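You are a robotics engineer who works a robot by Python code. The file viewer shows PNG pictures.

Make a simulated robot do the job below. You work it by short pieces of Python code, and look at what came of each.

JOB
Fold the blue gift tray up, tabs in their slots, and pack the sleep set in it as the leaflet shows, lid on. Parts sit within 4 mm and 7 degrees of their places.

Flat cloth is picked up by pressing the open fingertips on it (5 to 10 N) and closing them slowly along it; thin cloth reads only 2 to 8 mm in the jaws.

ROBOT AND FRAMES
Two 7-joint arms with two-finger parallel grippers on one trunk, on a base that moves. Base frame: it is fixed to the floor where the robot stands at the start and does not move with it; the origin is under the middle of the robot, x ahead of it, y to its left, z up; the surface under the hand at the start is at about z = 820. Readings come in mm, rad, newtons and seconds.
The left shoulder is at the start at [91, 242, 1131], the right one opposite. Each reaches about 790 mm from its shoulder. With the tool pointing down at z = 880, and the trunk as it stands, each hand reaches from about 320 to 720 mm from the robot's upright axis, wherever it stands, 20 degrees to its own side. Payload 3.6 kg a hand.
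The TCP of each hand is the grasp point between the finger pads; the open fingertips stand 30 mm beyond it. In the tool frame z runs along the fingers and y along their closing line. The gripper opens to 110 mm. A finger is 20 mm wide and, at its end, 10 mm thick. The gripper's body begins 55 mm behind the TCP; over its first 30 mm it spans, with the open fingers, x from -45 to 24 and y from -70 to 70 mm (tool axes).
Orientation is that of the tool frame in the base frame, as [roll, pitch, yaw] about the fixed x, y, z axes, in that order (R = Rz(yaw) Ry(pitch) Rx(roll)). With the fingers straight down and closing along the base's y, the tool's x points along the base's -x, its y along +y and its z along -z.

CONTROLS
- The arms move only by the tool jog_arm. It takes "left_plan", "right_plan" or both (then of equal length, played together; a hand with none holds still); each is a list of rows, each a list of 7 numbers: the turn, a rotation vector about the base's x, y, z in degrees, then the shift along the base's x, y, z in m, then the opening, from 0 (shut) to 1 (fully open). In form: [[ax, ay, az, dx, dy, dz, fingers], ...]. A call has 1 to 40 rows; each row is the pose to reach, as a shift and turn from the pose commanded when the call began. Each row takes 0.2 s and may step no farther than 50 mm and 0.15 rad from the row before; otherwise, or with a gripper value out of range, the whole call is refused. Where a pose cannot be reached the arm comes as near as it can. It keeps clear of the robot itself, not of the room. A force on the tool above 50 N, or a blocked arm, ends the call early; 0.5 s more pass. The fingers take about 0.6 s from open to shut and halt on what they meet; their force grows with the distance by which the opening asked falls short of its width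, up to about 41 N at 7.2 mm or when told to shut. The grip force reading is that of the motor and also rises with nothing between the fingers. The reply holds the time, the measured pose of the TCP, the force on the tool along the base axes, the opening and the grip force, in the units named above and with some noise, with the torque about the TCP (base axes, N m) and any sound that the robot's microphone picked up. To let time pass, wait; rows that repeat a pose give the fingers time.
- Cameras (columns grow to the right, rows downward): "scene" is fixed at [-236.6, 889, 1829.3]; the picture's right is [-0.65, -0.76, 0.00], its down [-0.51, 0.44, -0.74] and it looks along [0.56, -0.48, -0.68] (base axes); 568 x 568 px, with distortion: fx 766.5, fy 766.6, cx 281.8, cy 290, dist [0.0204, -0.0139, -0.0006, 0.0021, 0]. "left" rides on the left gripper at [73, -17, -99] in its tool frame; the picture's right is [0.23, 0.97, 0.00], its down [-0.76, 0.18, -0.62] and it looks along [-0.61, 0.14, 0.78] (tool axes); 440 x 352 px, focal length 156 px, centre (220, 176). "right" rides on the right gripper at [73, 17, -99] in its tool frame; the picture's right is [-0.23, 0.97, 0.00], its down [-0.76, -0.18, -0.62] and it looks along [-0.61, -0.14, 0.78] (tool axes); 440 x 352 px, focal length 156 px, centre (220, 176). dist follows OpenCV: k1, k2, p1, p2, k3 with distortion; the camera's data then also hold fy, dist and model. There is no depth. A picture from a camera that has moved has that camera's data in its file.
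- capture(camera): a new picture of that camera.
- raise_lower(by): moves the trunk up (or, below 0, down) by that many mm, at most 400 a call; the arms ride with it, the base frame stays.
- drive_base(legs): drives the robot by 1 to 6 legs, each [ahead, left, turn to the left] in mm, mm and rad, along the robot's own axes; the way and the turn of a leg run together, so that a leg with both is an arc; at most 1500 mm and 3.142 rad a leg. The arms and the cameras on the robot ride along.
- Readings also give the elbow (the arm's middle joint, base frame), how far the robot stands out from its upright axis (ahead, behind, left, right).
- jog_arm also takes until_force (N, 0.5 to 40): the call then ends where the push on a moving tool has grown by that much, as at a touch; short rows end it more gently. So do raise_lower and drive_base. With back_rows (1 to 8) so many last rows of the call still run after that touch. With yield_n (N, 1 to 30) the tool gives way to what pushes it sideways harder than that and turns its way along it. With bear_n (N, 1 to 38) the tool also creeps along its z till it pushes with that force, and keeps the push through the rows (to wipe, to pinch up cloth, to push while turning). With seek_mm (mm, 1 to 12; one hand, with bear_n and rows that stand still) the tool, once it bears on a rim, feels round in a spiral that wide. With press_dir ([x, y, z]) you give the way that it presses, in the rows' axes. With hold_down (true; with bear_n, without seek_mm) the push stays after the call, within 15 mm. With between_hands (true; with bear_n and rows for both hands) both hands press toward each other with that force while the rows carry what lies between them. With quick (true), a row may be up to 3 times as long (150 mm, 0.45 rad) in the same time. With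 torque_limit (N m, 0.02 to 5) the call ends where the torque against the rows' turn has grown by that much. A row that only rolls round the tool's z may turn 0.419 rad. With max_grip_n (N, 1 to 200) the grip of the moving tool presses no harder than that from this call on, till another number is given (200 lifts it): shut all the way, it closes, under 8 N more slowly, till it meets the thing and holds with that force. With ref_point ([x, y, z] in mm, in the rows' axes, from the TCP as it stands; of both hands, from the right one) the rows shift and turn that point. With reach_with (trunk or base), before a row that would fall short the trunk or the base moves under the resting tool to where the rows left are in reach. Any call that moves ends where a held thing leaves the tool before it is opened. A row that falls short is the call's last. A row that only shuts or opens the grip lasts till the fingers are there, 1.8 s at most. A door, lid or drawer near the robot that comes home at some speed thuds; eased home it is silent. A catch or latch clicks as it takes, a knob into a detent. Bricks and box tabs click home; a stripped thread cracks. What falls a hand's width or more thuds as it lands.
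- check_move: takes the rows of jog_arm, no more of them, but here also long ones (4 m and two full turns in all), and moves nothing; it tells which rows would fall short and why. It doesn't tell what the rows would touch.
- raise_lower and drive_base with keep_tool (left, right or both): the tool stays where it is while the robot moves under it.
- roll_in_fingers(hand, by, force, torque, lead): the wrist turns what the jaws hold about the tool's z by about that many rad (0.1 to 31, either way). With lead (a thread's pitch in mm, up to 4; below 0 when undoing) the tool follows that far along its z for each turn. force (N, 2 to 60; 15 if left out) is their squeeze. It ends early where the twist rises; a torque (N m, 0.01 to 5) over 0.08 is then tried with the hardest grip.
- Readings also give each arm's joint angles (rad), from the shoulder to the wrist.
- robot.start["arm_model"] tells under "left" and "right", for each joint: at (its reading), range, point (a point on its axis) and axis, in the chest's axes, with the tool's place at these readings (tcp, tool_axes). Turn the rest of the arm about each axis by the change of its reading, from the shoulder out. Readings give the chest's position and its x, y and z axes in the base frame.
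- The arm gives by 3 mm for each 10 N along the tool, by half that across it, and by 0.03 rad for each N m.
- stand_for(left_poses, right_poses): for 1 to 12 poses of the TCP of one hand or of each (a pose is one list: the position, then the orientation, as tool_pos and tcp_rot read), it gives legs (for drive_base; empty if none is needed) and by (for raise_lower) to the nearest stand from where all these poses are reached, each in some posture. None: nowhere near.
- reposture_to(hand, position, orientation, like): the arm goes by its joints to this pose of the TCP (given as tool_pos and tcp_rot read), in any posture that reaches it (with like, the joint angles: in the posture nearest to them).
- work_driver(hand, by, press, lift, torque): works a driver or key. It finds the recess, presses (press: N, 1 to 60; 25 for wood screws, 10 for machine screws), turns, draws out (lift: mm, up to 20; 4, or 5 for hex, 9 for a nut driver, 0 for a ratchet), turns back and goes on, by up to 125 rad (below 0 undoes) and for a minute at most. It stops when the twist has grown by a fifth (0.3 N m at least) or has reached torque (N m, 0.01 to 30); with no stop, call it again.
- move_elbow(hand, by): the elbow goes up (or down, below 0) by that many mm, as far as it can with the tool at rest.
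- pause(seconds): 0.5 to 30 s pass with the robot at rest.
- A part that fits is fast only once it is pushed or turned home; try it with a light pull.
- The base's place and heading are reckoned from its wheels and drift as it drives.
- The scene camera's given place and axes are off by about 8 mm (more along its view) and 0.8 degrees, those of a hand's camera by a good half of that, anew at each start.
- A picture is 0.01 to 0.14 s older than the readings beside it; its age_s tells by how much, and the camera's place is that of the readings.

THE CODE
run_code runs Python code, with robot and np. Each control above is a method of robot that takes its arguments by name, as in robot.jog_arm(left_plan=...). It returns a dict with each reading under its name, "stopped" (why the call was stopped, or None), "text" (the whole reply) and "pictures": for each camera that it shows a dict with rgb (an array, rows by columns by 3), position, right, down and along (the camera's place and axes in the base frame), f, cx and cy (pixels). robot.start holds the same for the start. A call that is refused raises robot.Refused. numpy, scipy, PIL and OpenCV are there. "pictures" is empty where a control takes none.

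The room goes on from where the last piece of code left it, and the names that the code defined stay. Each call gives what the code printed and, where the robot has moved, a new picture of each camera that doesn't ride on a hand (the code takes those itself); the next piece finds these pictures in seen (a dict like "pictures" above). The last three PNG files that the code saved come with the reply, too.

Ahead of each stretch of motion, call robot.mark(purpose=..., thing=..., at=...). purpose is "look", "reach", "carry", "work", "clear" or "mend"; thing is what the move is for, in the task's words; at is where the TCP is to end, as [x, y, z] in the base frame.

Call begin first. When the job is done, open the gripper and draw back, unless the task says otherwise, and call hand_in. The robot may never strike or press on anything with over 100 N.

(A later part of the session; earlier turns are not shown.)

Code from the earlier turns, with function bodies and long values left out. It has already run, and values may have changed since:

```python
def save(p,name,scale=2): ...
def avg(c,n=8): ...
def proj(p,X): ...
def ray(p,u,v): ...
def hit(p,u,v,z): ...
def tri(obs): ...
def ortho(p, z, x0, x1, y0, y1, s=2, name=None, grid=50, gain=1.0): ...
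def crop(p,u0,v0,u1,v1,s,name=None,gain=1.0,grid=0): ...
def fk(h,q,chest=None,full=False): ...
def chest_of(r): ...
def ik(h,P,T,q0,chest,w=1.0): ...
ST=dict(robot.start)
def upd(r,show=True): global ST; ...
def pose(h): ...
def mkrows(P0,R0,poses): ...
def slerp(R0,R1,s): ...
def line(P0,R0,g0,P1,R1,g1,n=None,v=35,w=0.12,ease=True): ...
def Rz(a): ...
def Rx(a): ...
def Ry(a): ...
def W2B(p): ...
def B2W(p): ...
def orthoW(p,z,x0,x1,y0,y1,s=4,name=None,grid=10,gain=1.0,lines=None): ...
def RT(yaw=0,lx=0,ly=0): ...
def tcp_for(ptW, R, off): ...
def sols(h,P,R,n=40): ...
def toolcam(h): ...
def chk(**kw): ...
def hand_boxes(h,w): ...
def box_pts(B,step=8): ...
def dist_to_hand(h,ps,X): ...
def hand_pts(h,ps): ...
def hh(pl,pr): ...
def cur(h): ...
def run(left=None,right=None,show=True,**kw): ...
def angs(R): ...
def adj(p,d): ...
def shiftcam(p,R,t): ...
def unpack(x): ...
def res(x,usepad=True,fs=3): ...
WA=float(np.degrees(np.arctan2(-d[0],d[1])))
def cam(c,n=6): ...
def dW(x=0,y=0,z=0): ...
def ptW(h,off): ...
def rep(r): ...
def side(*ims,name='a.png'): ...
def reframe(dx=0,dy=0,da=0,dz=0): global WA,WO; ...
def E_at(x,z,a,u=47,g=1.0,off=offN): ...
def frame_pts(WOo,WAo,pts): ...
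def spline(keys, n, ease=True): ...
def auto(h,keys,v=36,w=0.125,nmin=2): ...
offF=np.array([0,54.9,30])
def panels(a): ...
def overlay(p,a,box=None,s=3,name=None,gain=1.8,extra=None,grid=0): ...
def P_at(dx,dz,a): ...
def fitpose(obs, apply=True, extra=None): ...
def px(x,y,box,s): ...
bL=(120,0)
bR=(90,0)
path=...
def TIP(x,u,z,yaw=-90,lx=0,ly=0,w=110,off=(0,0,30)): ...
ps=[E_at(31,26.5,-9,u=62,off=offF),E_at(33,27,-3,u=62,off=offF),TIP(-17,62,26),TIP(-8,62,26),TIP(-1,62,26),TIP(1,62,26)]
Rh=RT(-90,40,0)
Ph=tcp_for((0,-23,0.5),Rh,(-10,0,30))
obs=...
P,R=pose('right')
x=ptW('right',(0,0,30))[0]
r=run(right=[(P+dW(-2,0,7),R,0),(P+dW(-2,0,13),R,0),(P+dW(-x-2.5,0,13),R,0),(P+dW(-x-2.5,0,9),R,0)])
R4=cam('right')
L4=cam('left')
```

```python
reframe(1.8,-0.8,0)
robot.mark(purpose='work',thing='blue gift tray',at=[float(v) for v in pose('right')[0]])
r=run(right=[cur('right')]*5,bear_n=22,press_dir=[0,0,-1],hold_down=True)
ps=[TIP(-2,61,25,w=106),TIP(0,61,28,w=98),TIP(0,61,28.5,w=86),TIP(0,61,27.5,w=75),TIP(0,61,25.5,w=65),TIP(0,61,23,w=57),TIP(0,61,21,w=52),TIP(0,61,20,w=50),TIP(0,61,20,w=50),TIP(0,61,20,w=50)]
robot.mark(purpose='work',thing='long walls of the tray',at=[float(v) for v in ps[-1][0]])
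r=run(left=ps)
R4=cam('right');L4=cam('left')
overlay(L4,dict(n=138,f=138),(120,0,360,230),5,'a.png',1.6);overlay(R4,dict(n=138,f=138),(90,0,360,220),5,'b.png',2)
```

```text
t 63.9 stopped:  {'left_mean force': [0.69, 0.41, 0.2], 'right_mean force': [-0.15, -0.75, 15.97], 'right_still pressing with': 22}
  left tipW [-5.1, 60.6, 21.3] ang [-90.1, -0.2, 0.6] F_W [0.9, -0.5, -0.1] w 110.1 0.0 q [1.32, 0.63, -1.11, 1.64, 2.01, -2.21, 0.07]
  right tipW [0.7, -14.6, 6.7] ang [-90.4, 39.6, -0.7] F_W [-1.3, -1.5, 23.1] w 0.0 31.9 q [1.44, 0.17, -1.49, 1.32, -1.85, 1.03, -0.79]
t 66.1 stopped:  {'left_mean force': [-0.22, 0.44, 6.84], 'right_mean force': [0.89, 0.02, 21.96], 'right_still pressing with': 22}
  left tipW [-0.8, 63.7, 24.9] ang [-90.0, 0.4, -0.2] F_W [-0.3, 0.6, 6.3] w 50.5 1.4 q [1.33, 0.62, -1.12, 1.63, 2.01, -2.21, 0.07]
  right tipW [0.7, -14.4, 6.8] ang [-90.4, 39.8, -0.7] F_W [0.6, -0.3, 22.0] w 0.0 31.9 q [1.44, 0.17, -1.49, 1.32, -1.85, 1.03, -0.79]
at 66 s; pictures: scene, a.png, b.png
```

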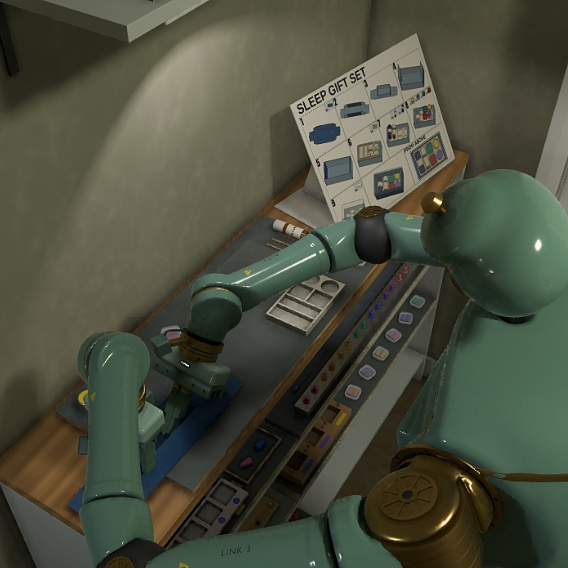

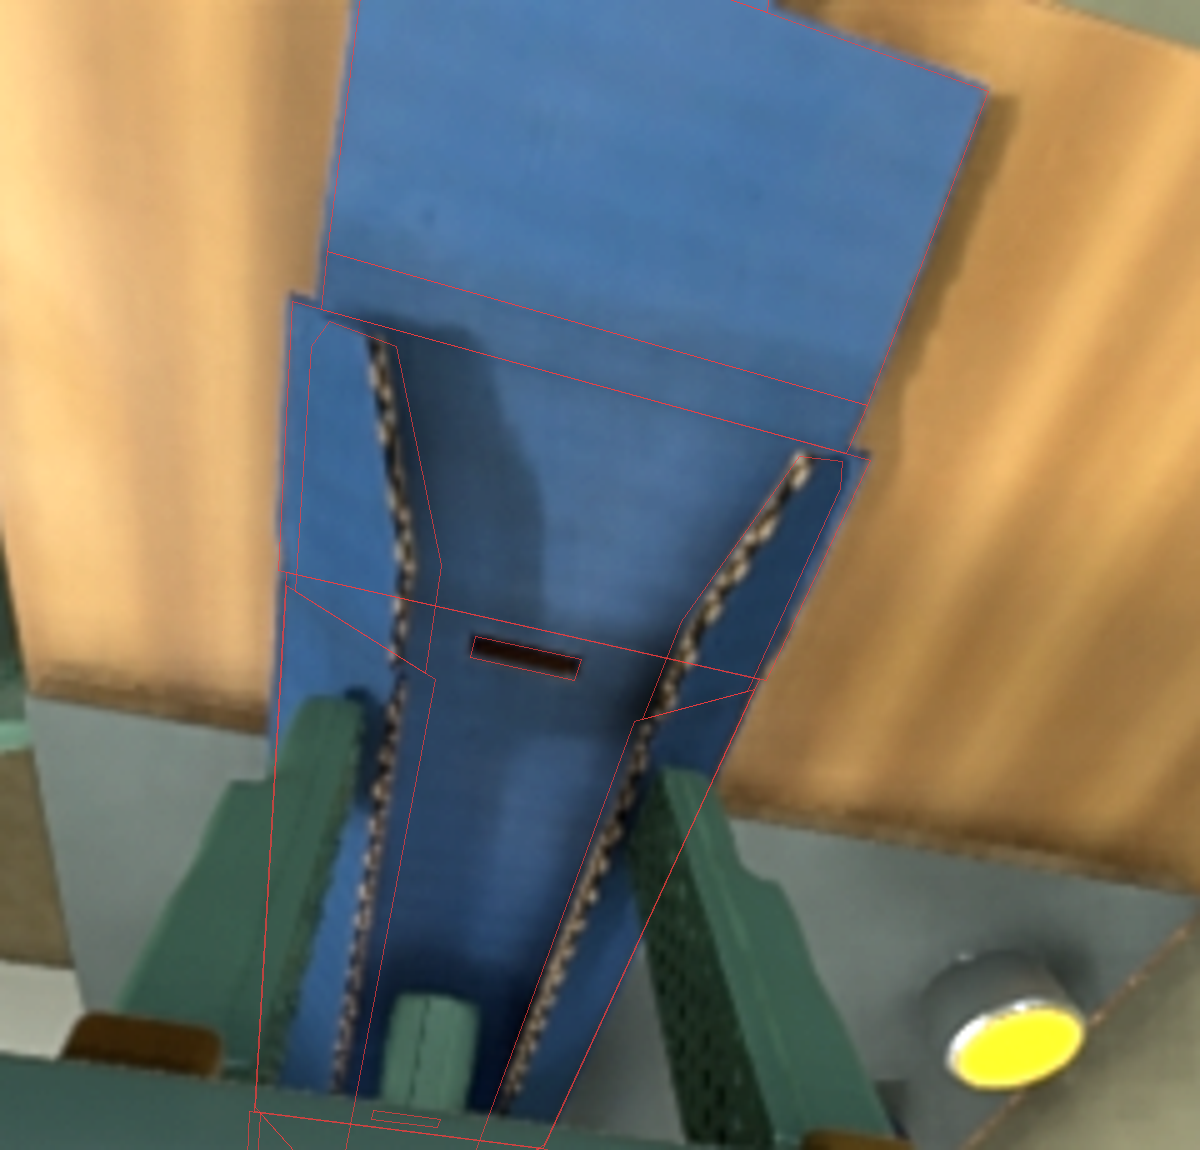

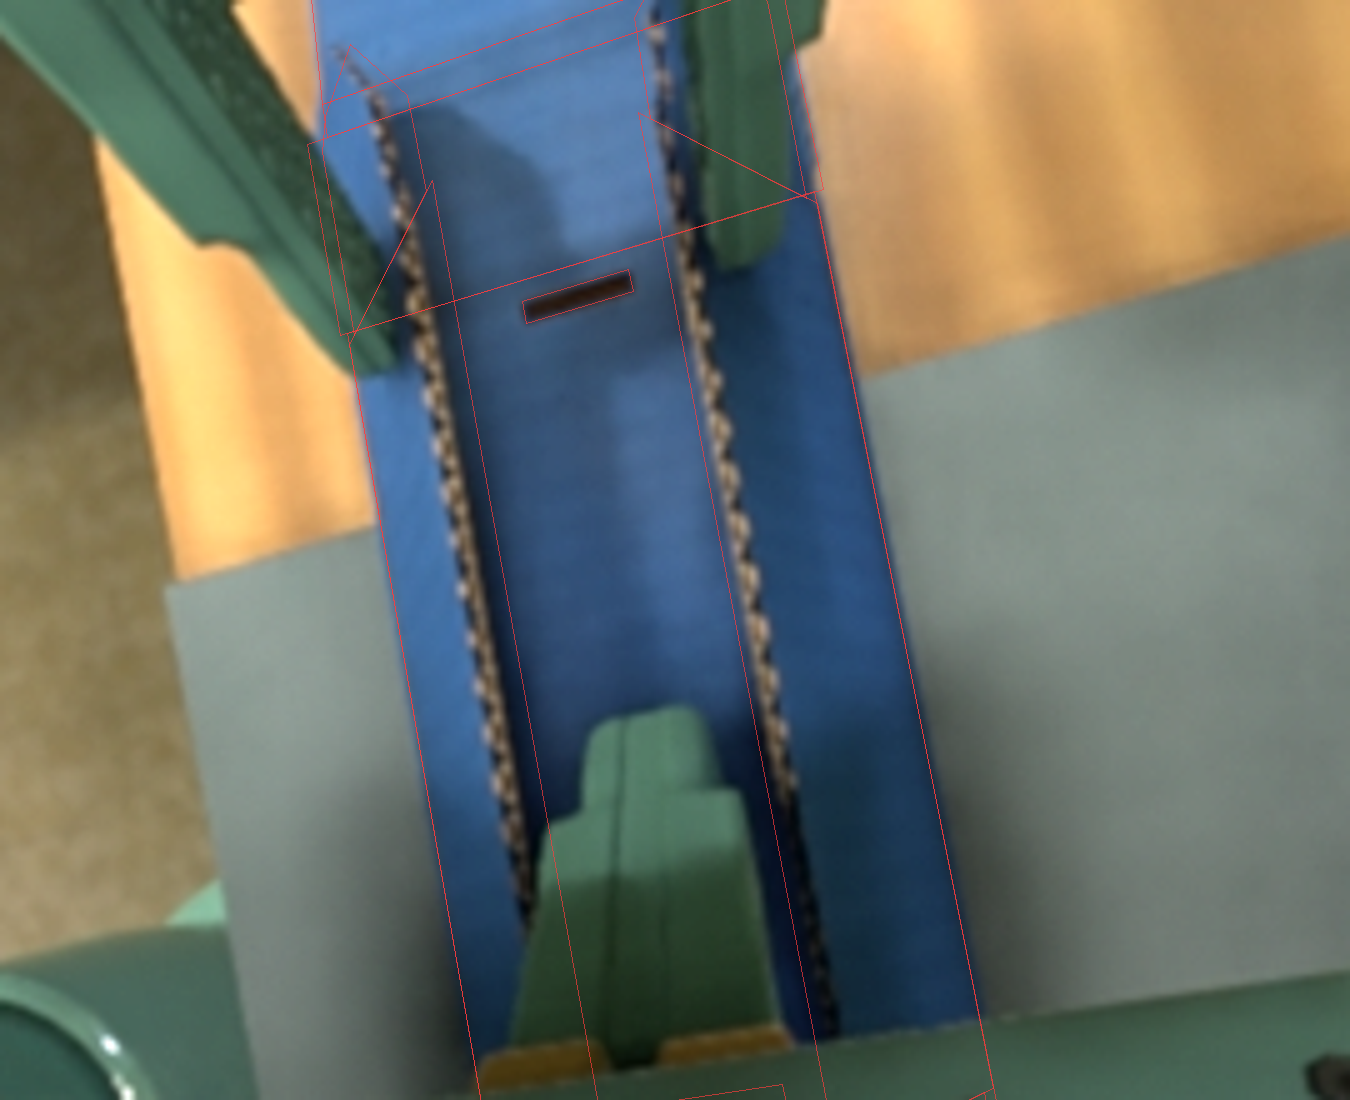

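```python
P,R=pose('left')
robot.mark(purpose='work',thing='long walls of the tray',at=[float(v) for v in P+dW(0,0,-6)])
r=run(left=[(P+dW(.5,0,-2.5),R,50/110),(P+dW(.8,0,-5),R,50/110),(P+dW(.8,0,-6.5),R,50/110)])
R5=cam('right');L5=cam('left')
P,R=pose('left')
ps=[(P+dW(0,0,z),R,w/110) for z,w in[(6,62),(11,80),(12,100),(12,110),(12,110)]]
robot.mark(purpose='clear',thing='long walls of the tray',at=[float(v) for v in ps[-1][0]])
r=run(left=ps)
R4=cam('right');L4=cam('left')
overlay(L5,dict(n=142,f=142),(120,0,360,230),5,'a.png',1.6)
overlay(L4,dict(n=88,f=88),(120,0,360,230),5,'b.png',1.6);overlay(R4,dict(n=88,f=88),(90,0,360,220),5,'c.png',2)
```

```text
t 66.9 stopped:  {'right_still pressing with': 22}
  left tipW [0.2, 62.1, 22.5] ang [-90.1, 0.1, -0.3] F_W [0.7, 1.4, 11.9] w 50.5 2.7 q [1.32, 0.62, -1.11, 1.62, 1.99, -2.2, 0.06]
  right tipW [0.7, -14.3, 6.8] ang [-90.5, 39.8, -0.8] F_W [0.7, -0.1, 21.5] w 0.0 32.0 q [1.44, 0.17, -1.49, 1.32, -1.85, 1.03, -0.79]
t 68.0 stopped:  {'left_mean force': [-0.47, -0.06, -0.91], 'right_mean force': [-0.41, -0.64, 21.74], 'right_still pressing with': 22}
  left tipW [0.5, 61.4, 26.9] ang [-90.2, -0.0, -0.1] F_W [-0.4, -0.6, -0.9] w 109.7 0.1 q [1.34, 0.62, -1.12, 1.63, 2.01, -2.21, 0.06]
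  right tipW [0.7, -14.4, 6.7] ang [-90.2, 39.6, -0.5] F_W [-0.3, -0.1, 22.4] w 0.0 31.4 q [1.44, 0.17, -1.49, 1.32, -1.85, 1.03, -0.79]
at 68 s; pictures: scene, a.png, b.png, c.png
```

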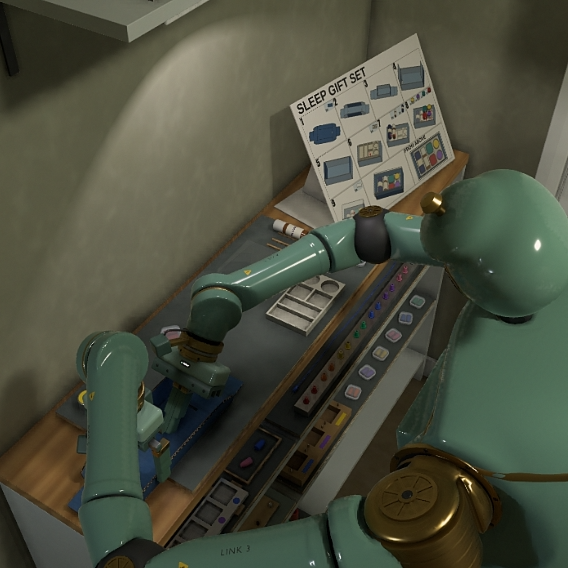

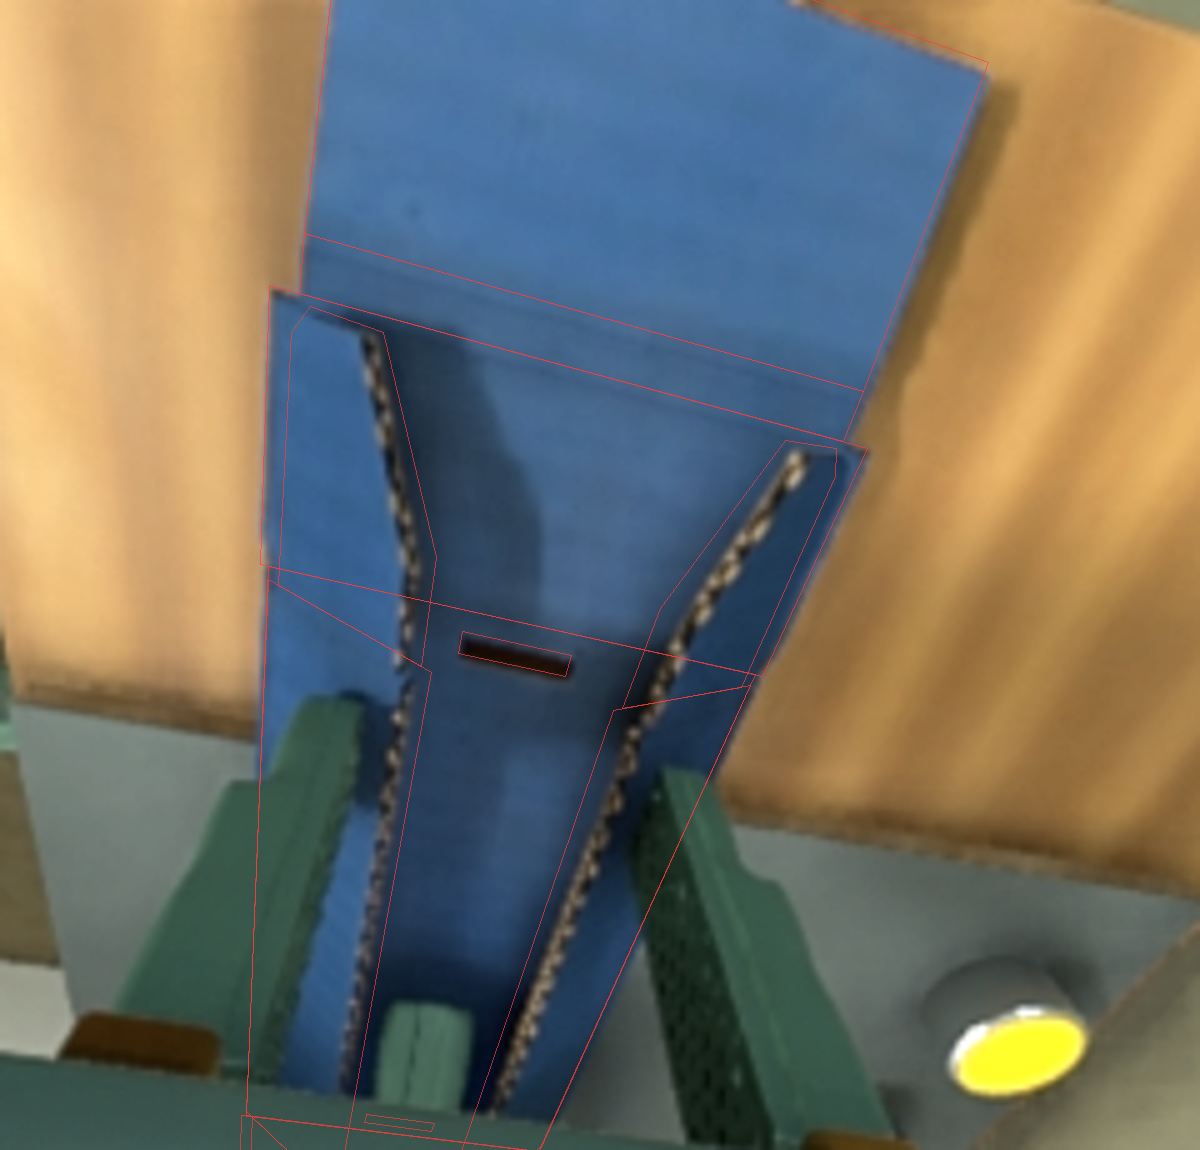

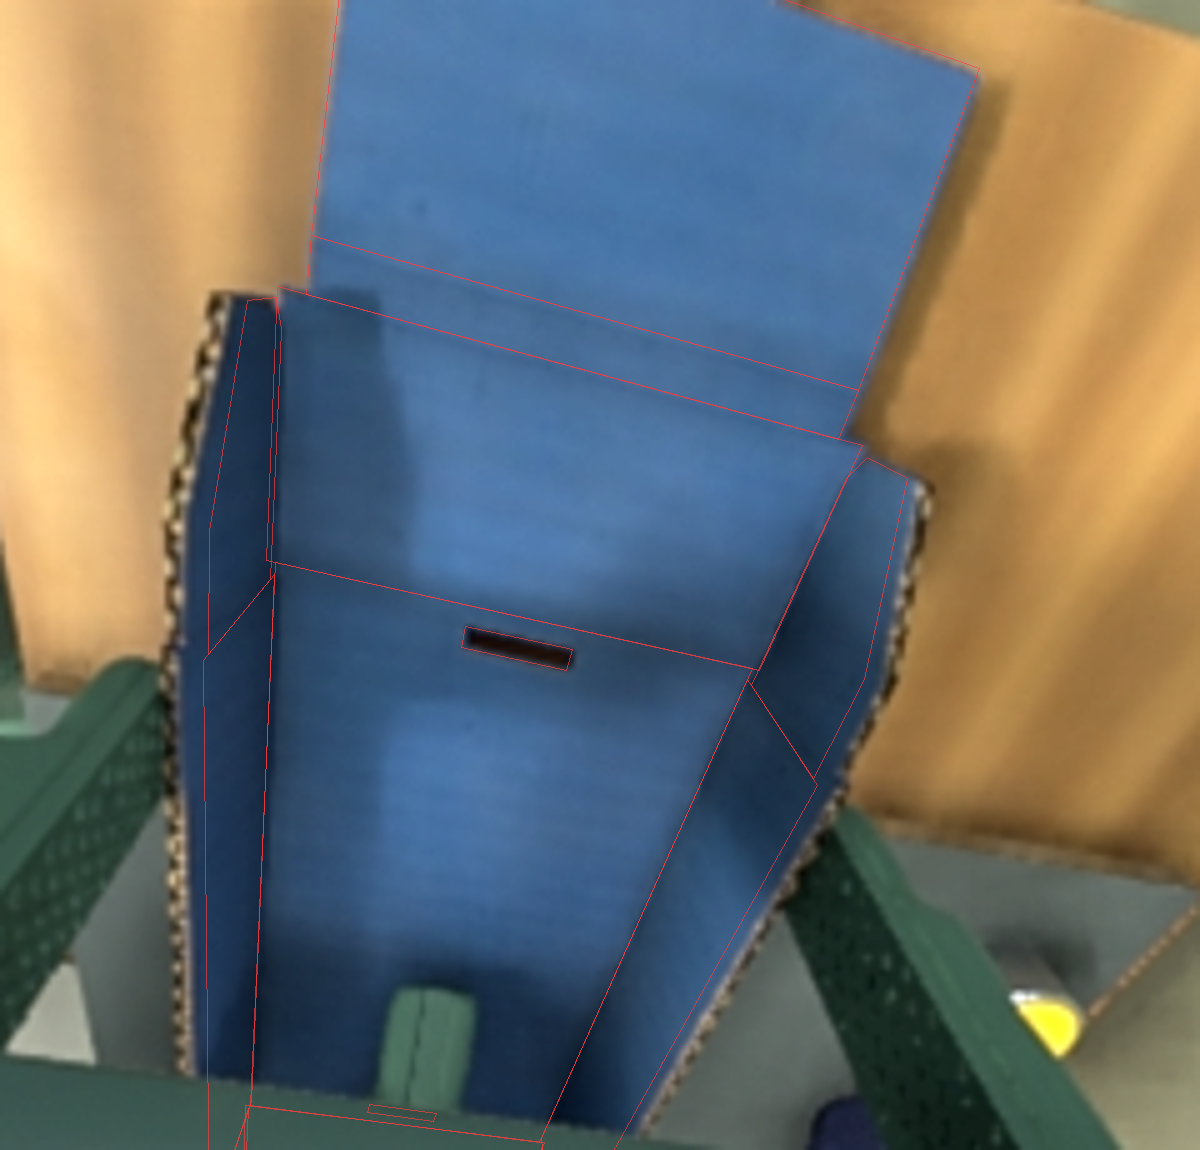

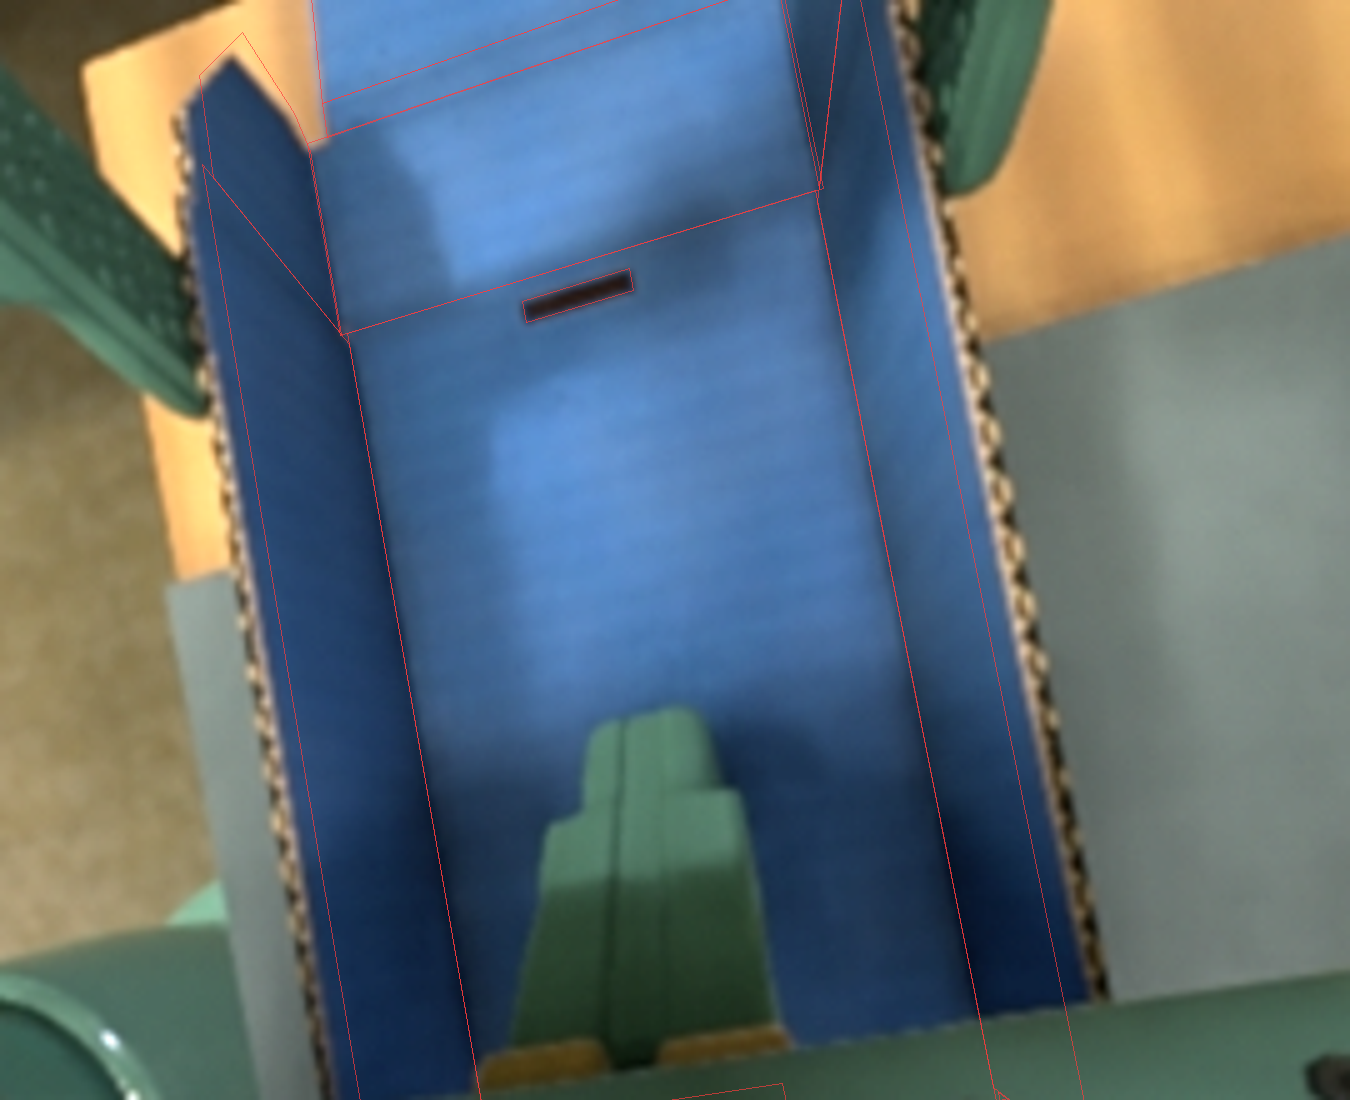

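```python
keys=[TIP(0,80,24,w=110),TIP(0,100,17,w=110),TIP(0,109,15,w=106),TIP(0,110,14,w=88),TIP(0,109,14,w=68),TIP(0,105,14,w=52),TIP(0,99,14,w=42),TIP(0,92,14,w=39),TIP(0,85,14,w=38),TIP(0,79,14,w=38),TIP(0,74.5,14,w=38),TIP(0,73,14,w=38),TIP(0,73,14,w=38),TIP(0,73,14,w=38)]
chk(left=keys)
robot.mark(purpose='work',thing='left corner flaps of the tray',at=[float(v) for v in keys[-1][0]])
r=run(left=keys)
R4=cam('right');L4=cam('left')
A=dict(n=80,f=80,eLn=130,eLf=130)
overlay(L4,A,(120,0,360,230),5,'a.png',1.6);overlay(R4,A,(90,0,360,220),5,'b.png',2)
```

```text
every row is in reach
t 70.9 stopped:  {'left_mean force': [-0.38, 1.89, 0.34], 'right_mean force': [-0.89, 0.2, 21.71], 'right_still pressing with': 22}
  left tipW [-0.8, 75.1, 15.2] ang [-89.7, 0.2, 0.2] F_W [0.6, 2.3, 0.8] w 37.3 0.2 q [1.32, 0.65, -1.12, 1.62, 1.98, -2.18, 0.02]
  right tipW [0.7, -14.1, 6.7] ang [-90.4, 39.7, -0.6] F_W [-0.3, 0.2, 21.8] w 0.0 31.9 q [1.44, 0.17, -1.49, 1.32, -1.85, 1.03, -0.8]
at 71 s; pictures: scene, a.png, b.png
```

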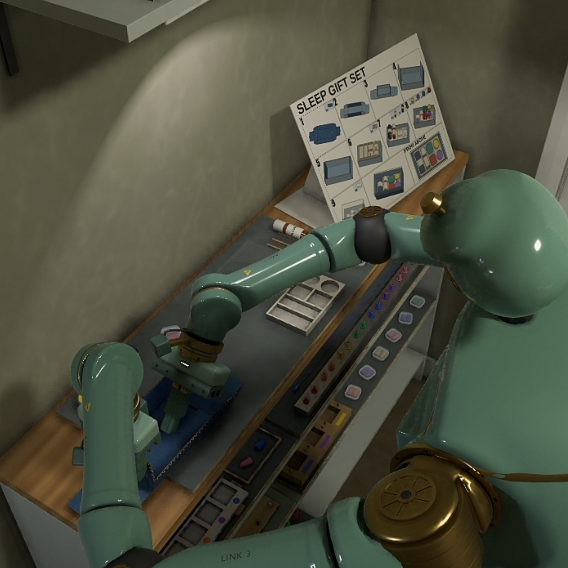

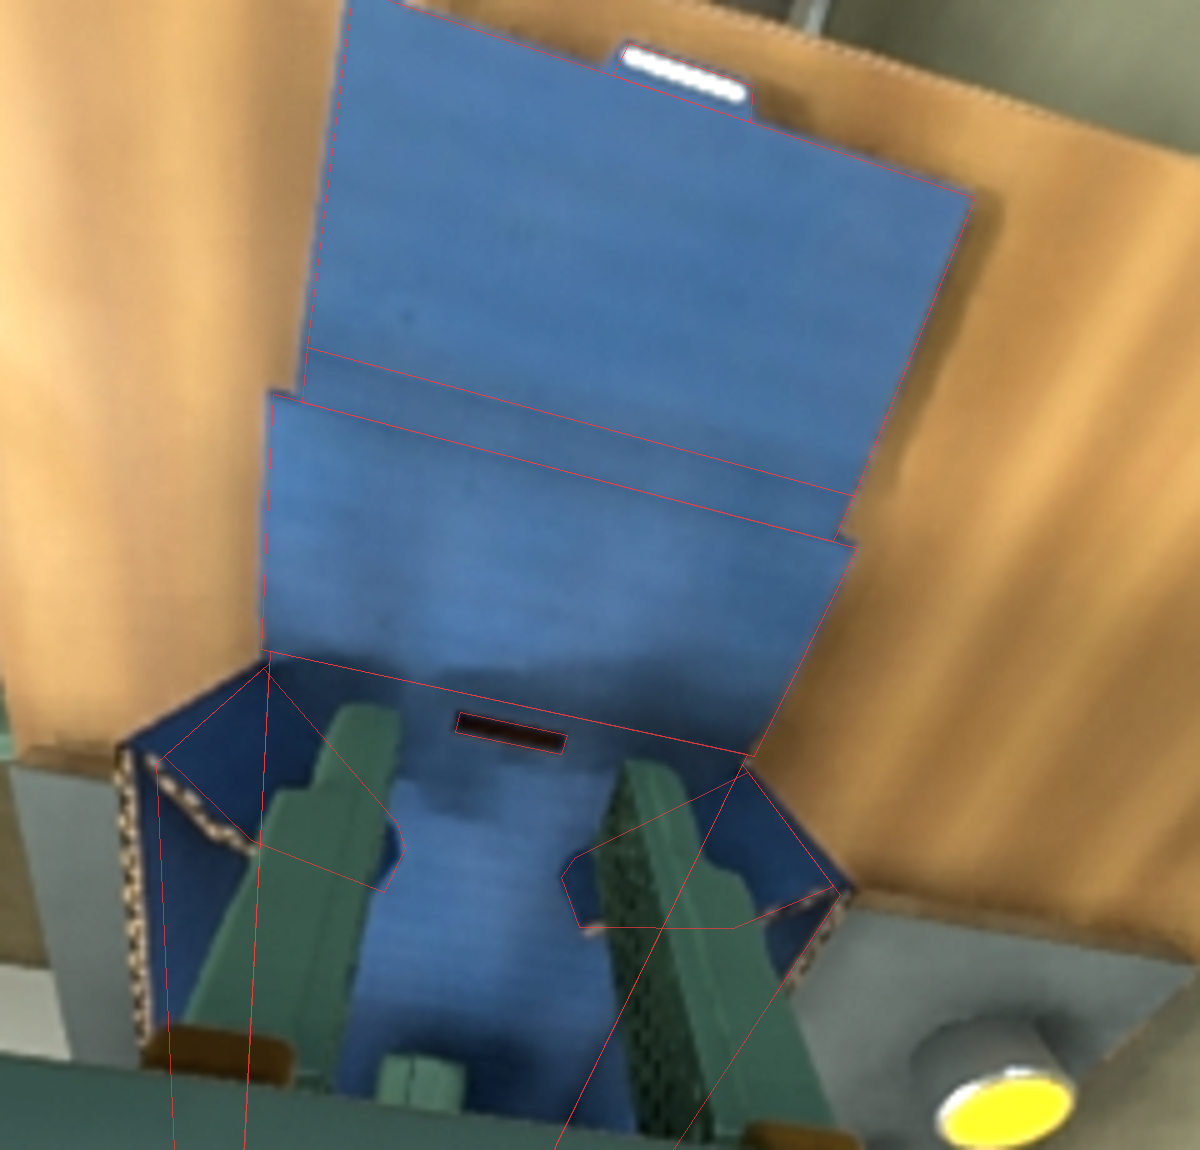

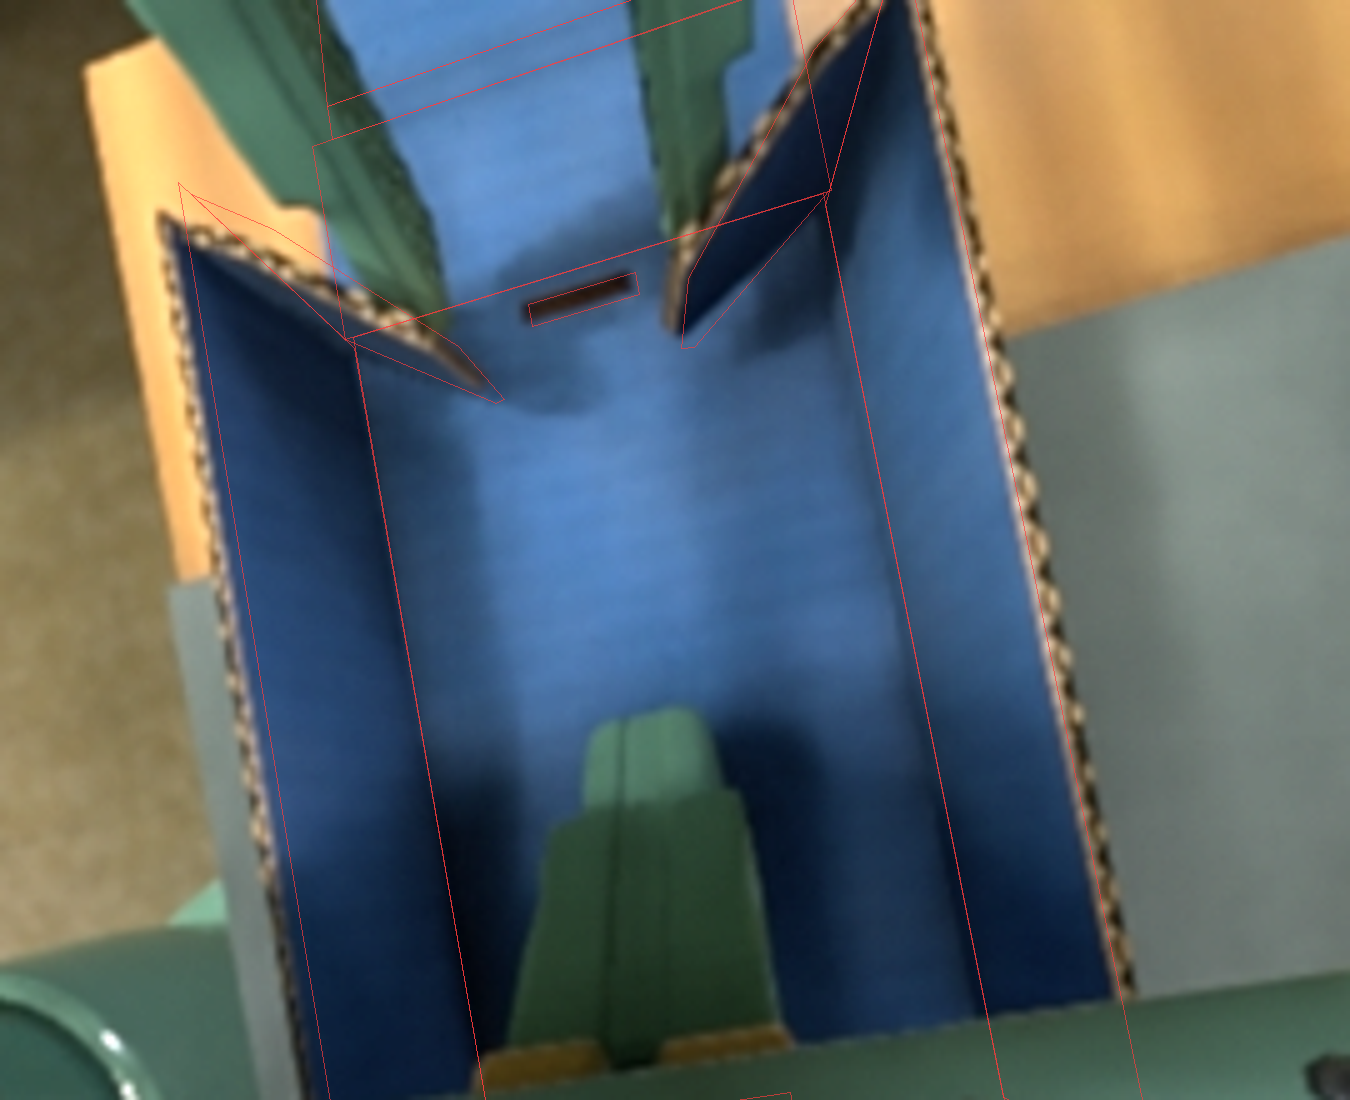

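```python
P,R=pose('left')
robot.mark(purpose='work',thing='left corner flaps of the tray',at=[float(v) for v in P+dW(0,-5,0)])
r=run(left=[(P+dW(0,-3,0),R,38/110),(P+dW(0,-5.5,0),R,38/110)])
WE=26
offB=np.array([0,-WE/2-10,30])
ps=auto('left',[TIP(0,100,17,w=38),TIP(-8,140,24,yaw=-65,w=32),TIP(-21,174,14,yaw=-8,w=WE,off=offB),TIP(-21,171,3,yaw=0,w=WE,off=offB)],v=30,w=.13)
print(len(ps));chk(left=ps)
robot.mark(purpose='reach',thing='left end wall of the tray',at=[float(v) for v in ps[-1][0]])
r=run(left=ps)
print(ptW('left',offB))
R4=cam('right');L4=cam('left')
A=dict(n=80,f=80,eLn=80,eLf=80)
overlay(L4,A,(20,20,320,230),4.5,'a.png',1.6);overlay(R4,A,(90,0,360,220),5,'b.png',2)
```

```text
t 71.8 stopped:  {'right_still pressing with': 22}
  left tipW [-0.5, 69.0, 14.6] ang [-89.6, 0.1, 0.2] F_W [-0.3, 1.9, 0.0] w 37.3 0.1 q [1.32, 0.64, -1.12, 1.62, 1.98, -2.18, 0.04]
  right tipW [0.7, -14.2, 6.7] ang [-90.4, 39.7, -0.6] F_W [-1.1, -0.3, 21.5] w 0.0 32.3 q [1.44, 0.17, -1.49, 1.32, -1.85, 1.03, -0.8]
21
every row is in reach
t 76.4 stopped:  {'right_still pressing with': 22}
  left tipW [-20.1, 194.1, 2.4] ang [-0.4, 0.1, 0.1] F_W [0.3, -0.1, -0.9] w 25.9 0.0 q [1.33, 0.96, -1.21, 1.66, 1.96, -1.94, 1.24]
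  right tipW [0.8, -14.2, 6.7] ang [-90.4, 39.7, -0.6] F_W [-1.1, -0.2, 21.5] w 0.0 32.3 q [1.44, 0.17, -1.49, 1.32, -1.85, 1.03, -0.8]
[-20.32007718 171.05349604   2.38767224]
at 76 s; pictures: scene, a.png, b.png
```

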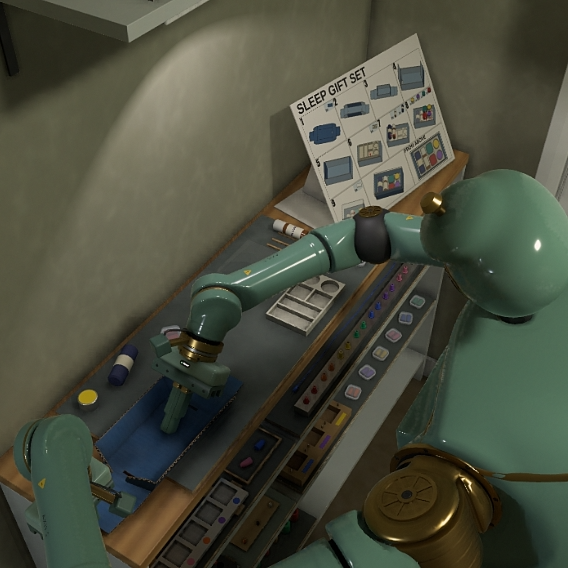

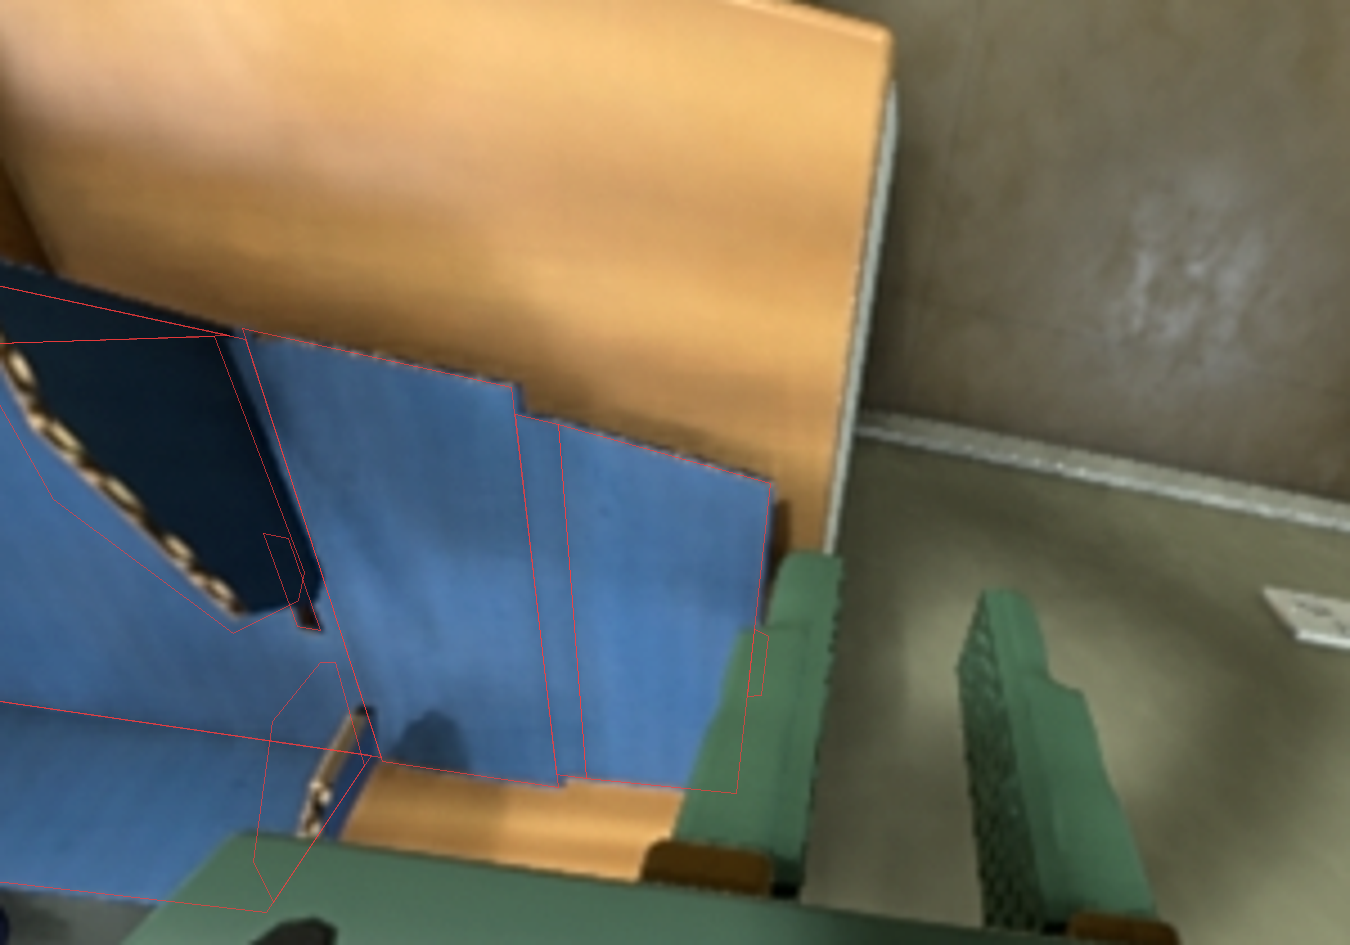

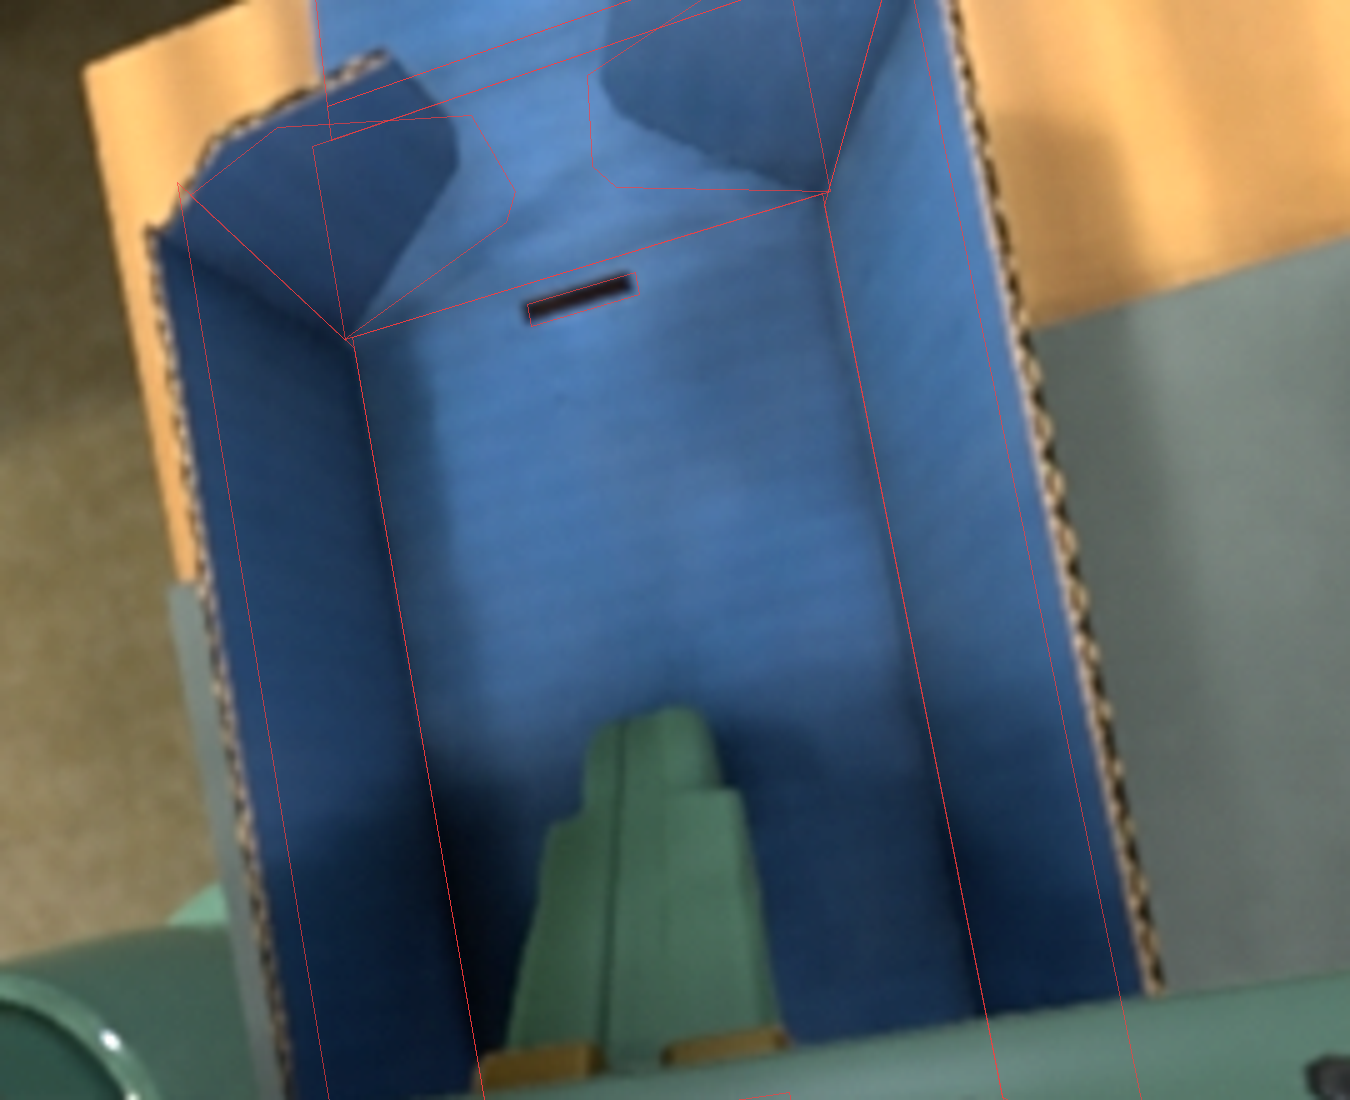

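```python
for t in(64,68,72):
    pn=panels(dict(n=t,f=t,eLn=t,eLf=t));print(t,[(np.array(q)-[89.5,-.5]).__mul__(5).round(0).tolist() for q in proj(R4,W2B(np.array([pn['n'][2],pn['eLn'][3],pn['f'][2]-[0,60,0]])))])
U=33
def NP(x,z,ly,lx=-20,u=U,w=110): return TIP(x,u,z,lx=lx,ly=ly,w=w,off=(0,-w/2,30))
keys=[TIP(-22,180,30,yaw=-10,w=40),TIP(-20,120,62,yaw=-55,lx=-10,ly=-5,w=90),NP(-70,48,-14,u=45),NP(-68,24,-14)]
ps=auto('left',keys,v=36,w=.135)
ps+= [NP(-58,23,-14),NP(-48,24,-13),NP(-43.5,25,-10),NP(-43.5,25,-5),NP(-44,24,0),NP(-49,18,0),NP(-54,11,0),NP(-55,5,0)]
print(len(ps),[hh(p,cur('right')) for p in ps[-12:]])
chk(left=ps)
def clear_tray(h,ps,a):
    pts=[]
    for k,poly in panels(a).items():
        for p,q in zip(poly,np.roll(poly,-1,0)): pts+=list(np.linspace(p,q,int(np.linalg.norm(q-p)/3)+2))
    X=W2B(np.array(pts));return [round(float(dist_to_hand(h,p,X)),1) for p in ps]
print(clear_tray('left',ps,dict(n=67,f=68,eLn=68,eLf=68)))
```

```text
64 [[134.0, 223.0], [362.0, 22.0], [1067.0, 370.0]]
68 [[143.0, 212.0], [391.0, 41.0], [1050.0, 369.0]]
72 [[153.0, 202.0], [419.0, 63.0], [1032.0, 370.0]]
30 [47.6, 41.0, 35.9, 34.9, 35.3, 36.6, 38.4, 41.3, 43.9, 45.9, 48.4, 50.5]
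every row is in reach
[8.4, 15.2, 22.4, 29.0, 34.3, 38.2, 31.6, 27.0, 24.6, 24.0, 25.6, 26.2, 26.7, 23.9, 20.8, 18.2, 15.9, 13.9, 12.4, 10.8, 7.4, 9.4, 0.0, 0.3, 5.6, 5.2, 5.3, 0.3, 0.0, 0.0]
at 76 s; pictures: scene
```

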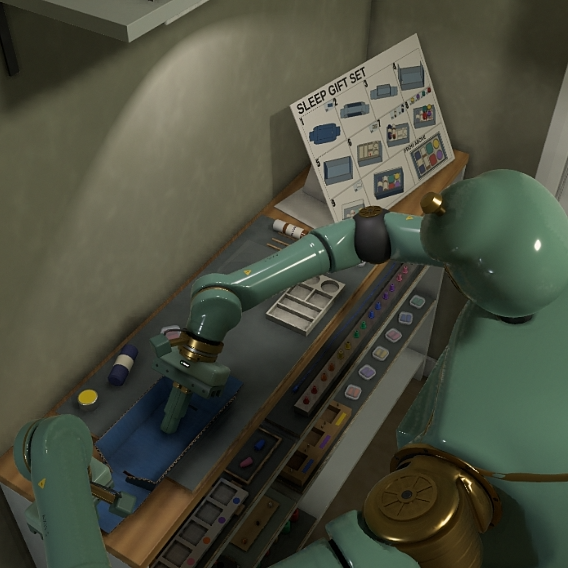

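```python
robot.mark(purpose='reach',thing='long walls of the tray',at=[float(v) for v in ps[-1][0]])
r=run(left=ps)
print('corner',ptW('left',(10,0,30)))
R4=cam('right');L4=cam('left')
A=dict(n=80,f=80,eLn=68,eLf=68)
overlay(L4,A,(100,0,380,230),4.5,'a.png',1.6);overlay(R4,A,(60,0,380,220),4,'b.png',2)
```

```text
t 82.8 stopped:  {'right_still pressing with': 22}
  left tipW [-0.8, 30.6, 5.8] ang [-89.7, -19.9, -0.1] F_W [0.9, -0.4, 2.1] w 109.4 0.7 q [1.17, 0.67, -0.96, 1.62, 1.97, -1.87, -0.23]
  right tipW [0.9, -14.2, 6.7] ang [-90.4, 39.7, -0.6] F_W [-1.5, 1.8, 22.1] w 0.0 31.8 q [1.45, 0.18, -1.49, 1.32, -1.85, 1.03, -0.79]
corner [-0.84111879 39.97973102  2.41155832]
at 83 s; pictures: scene, a.png, b.png
```

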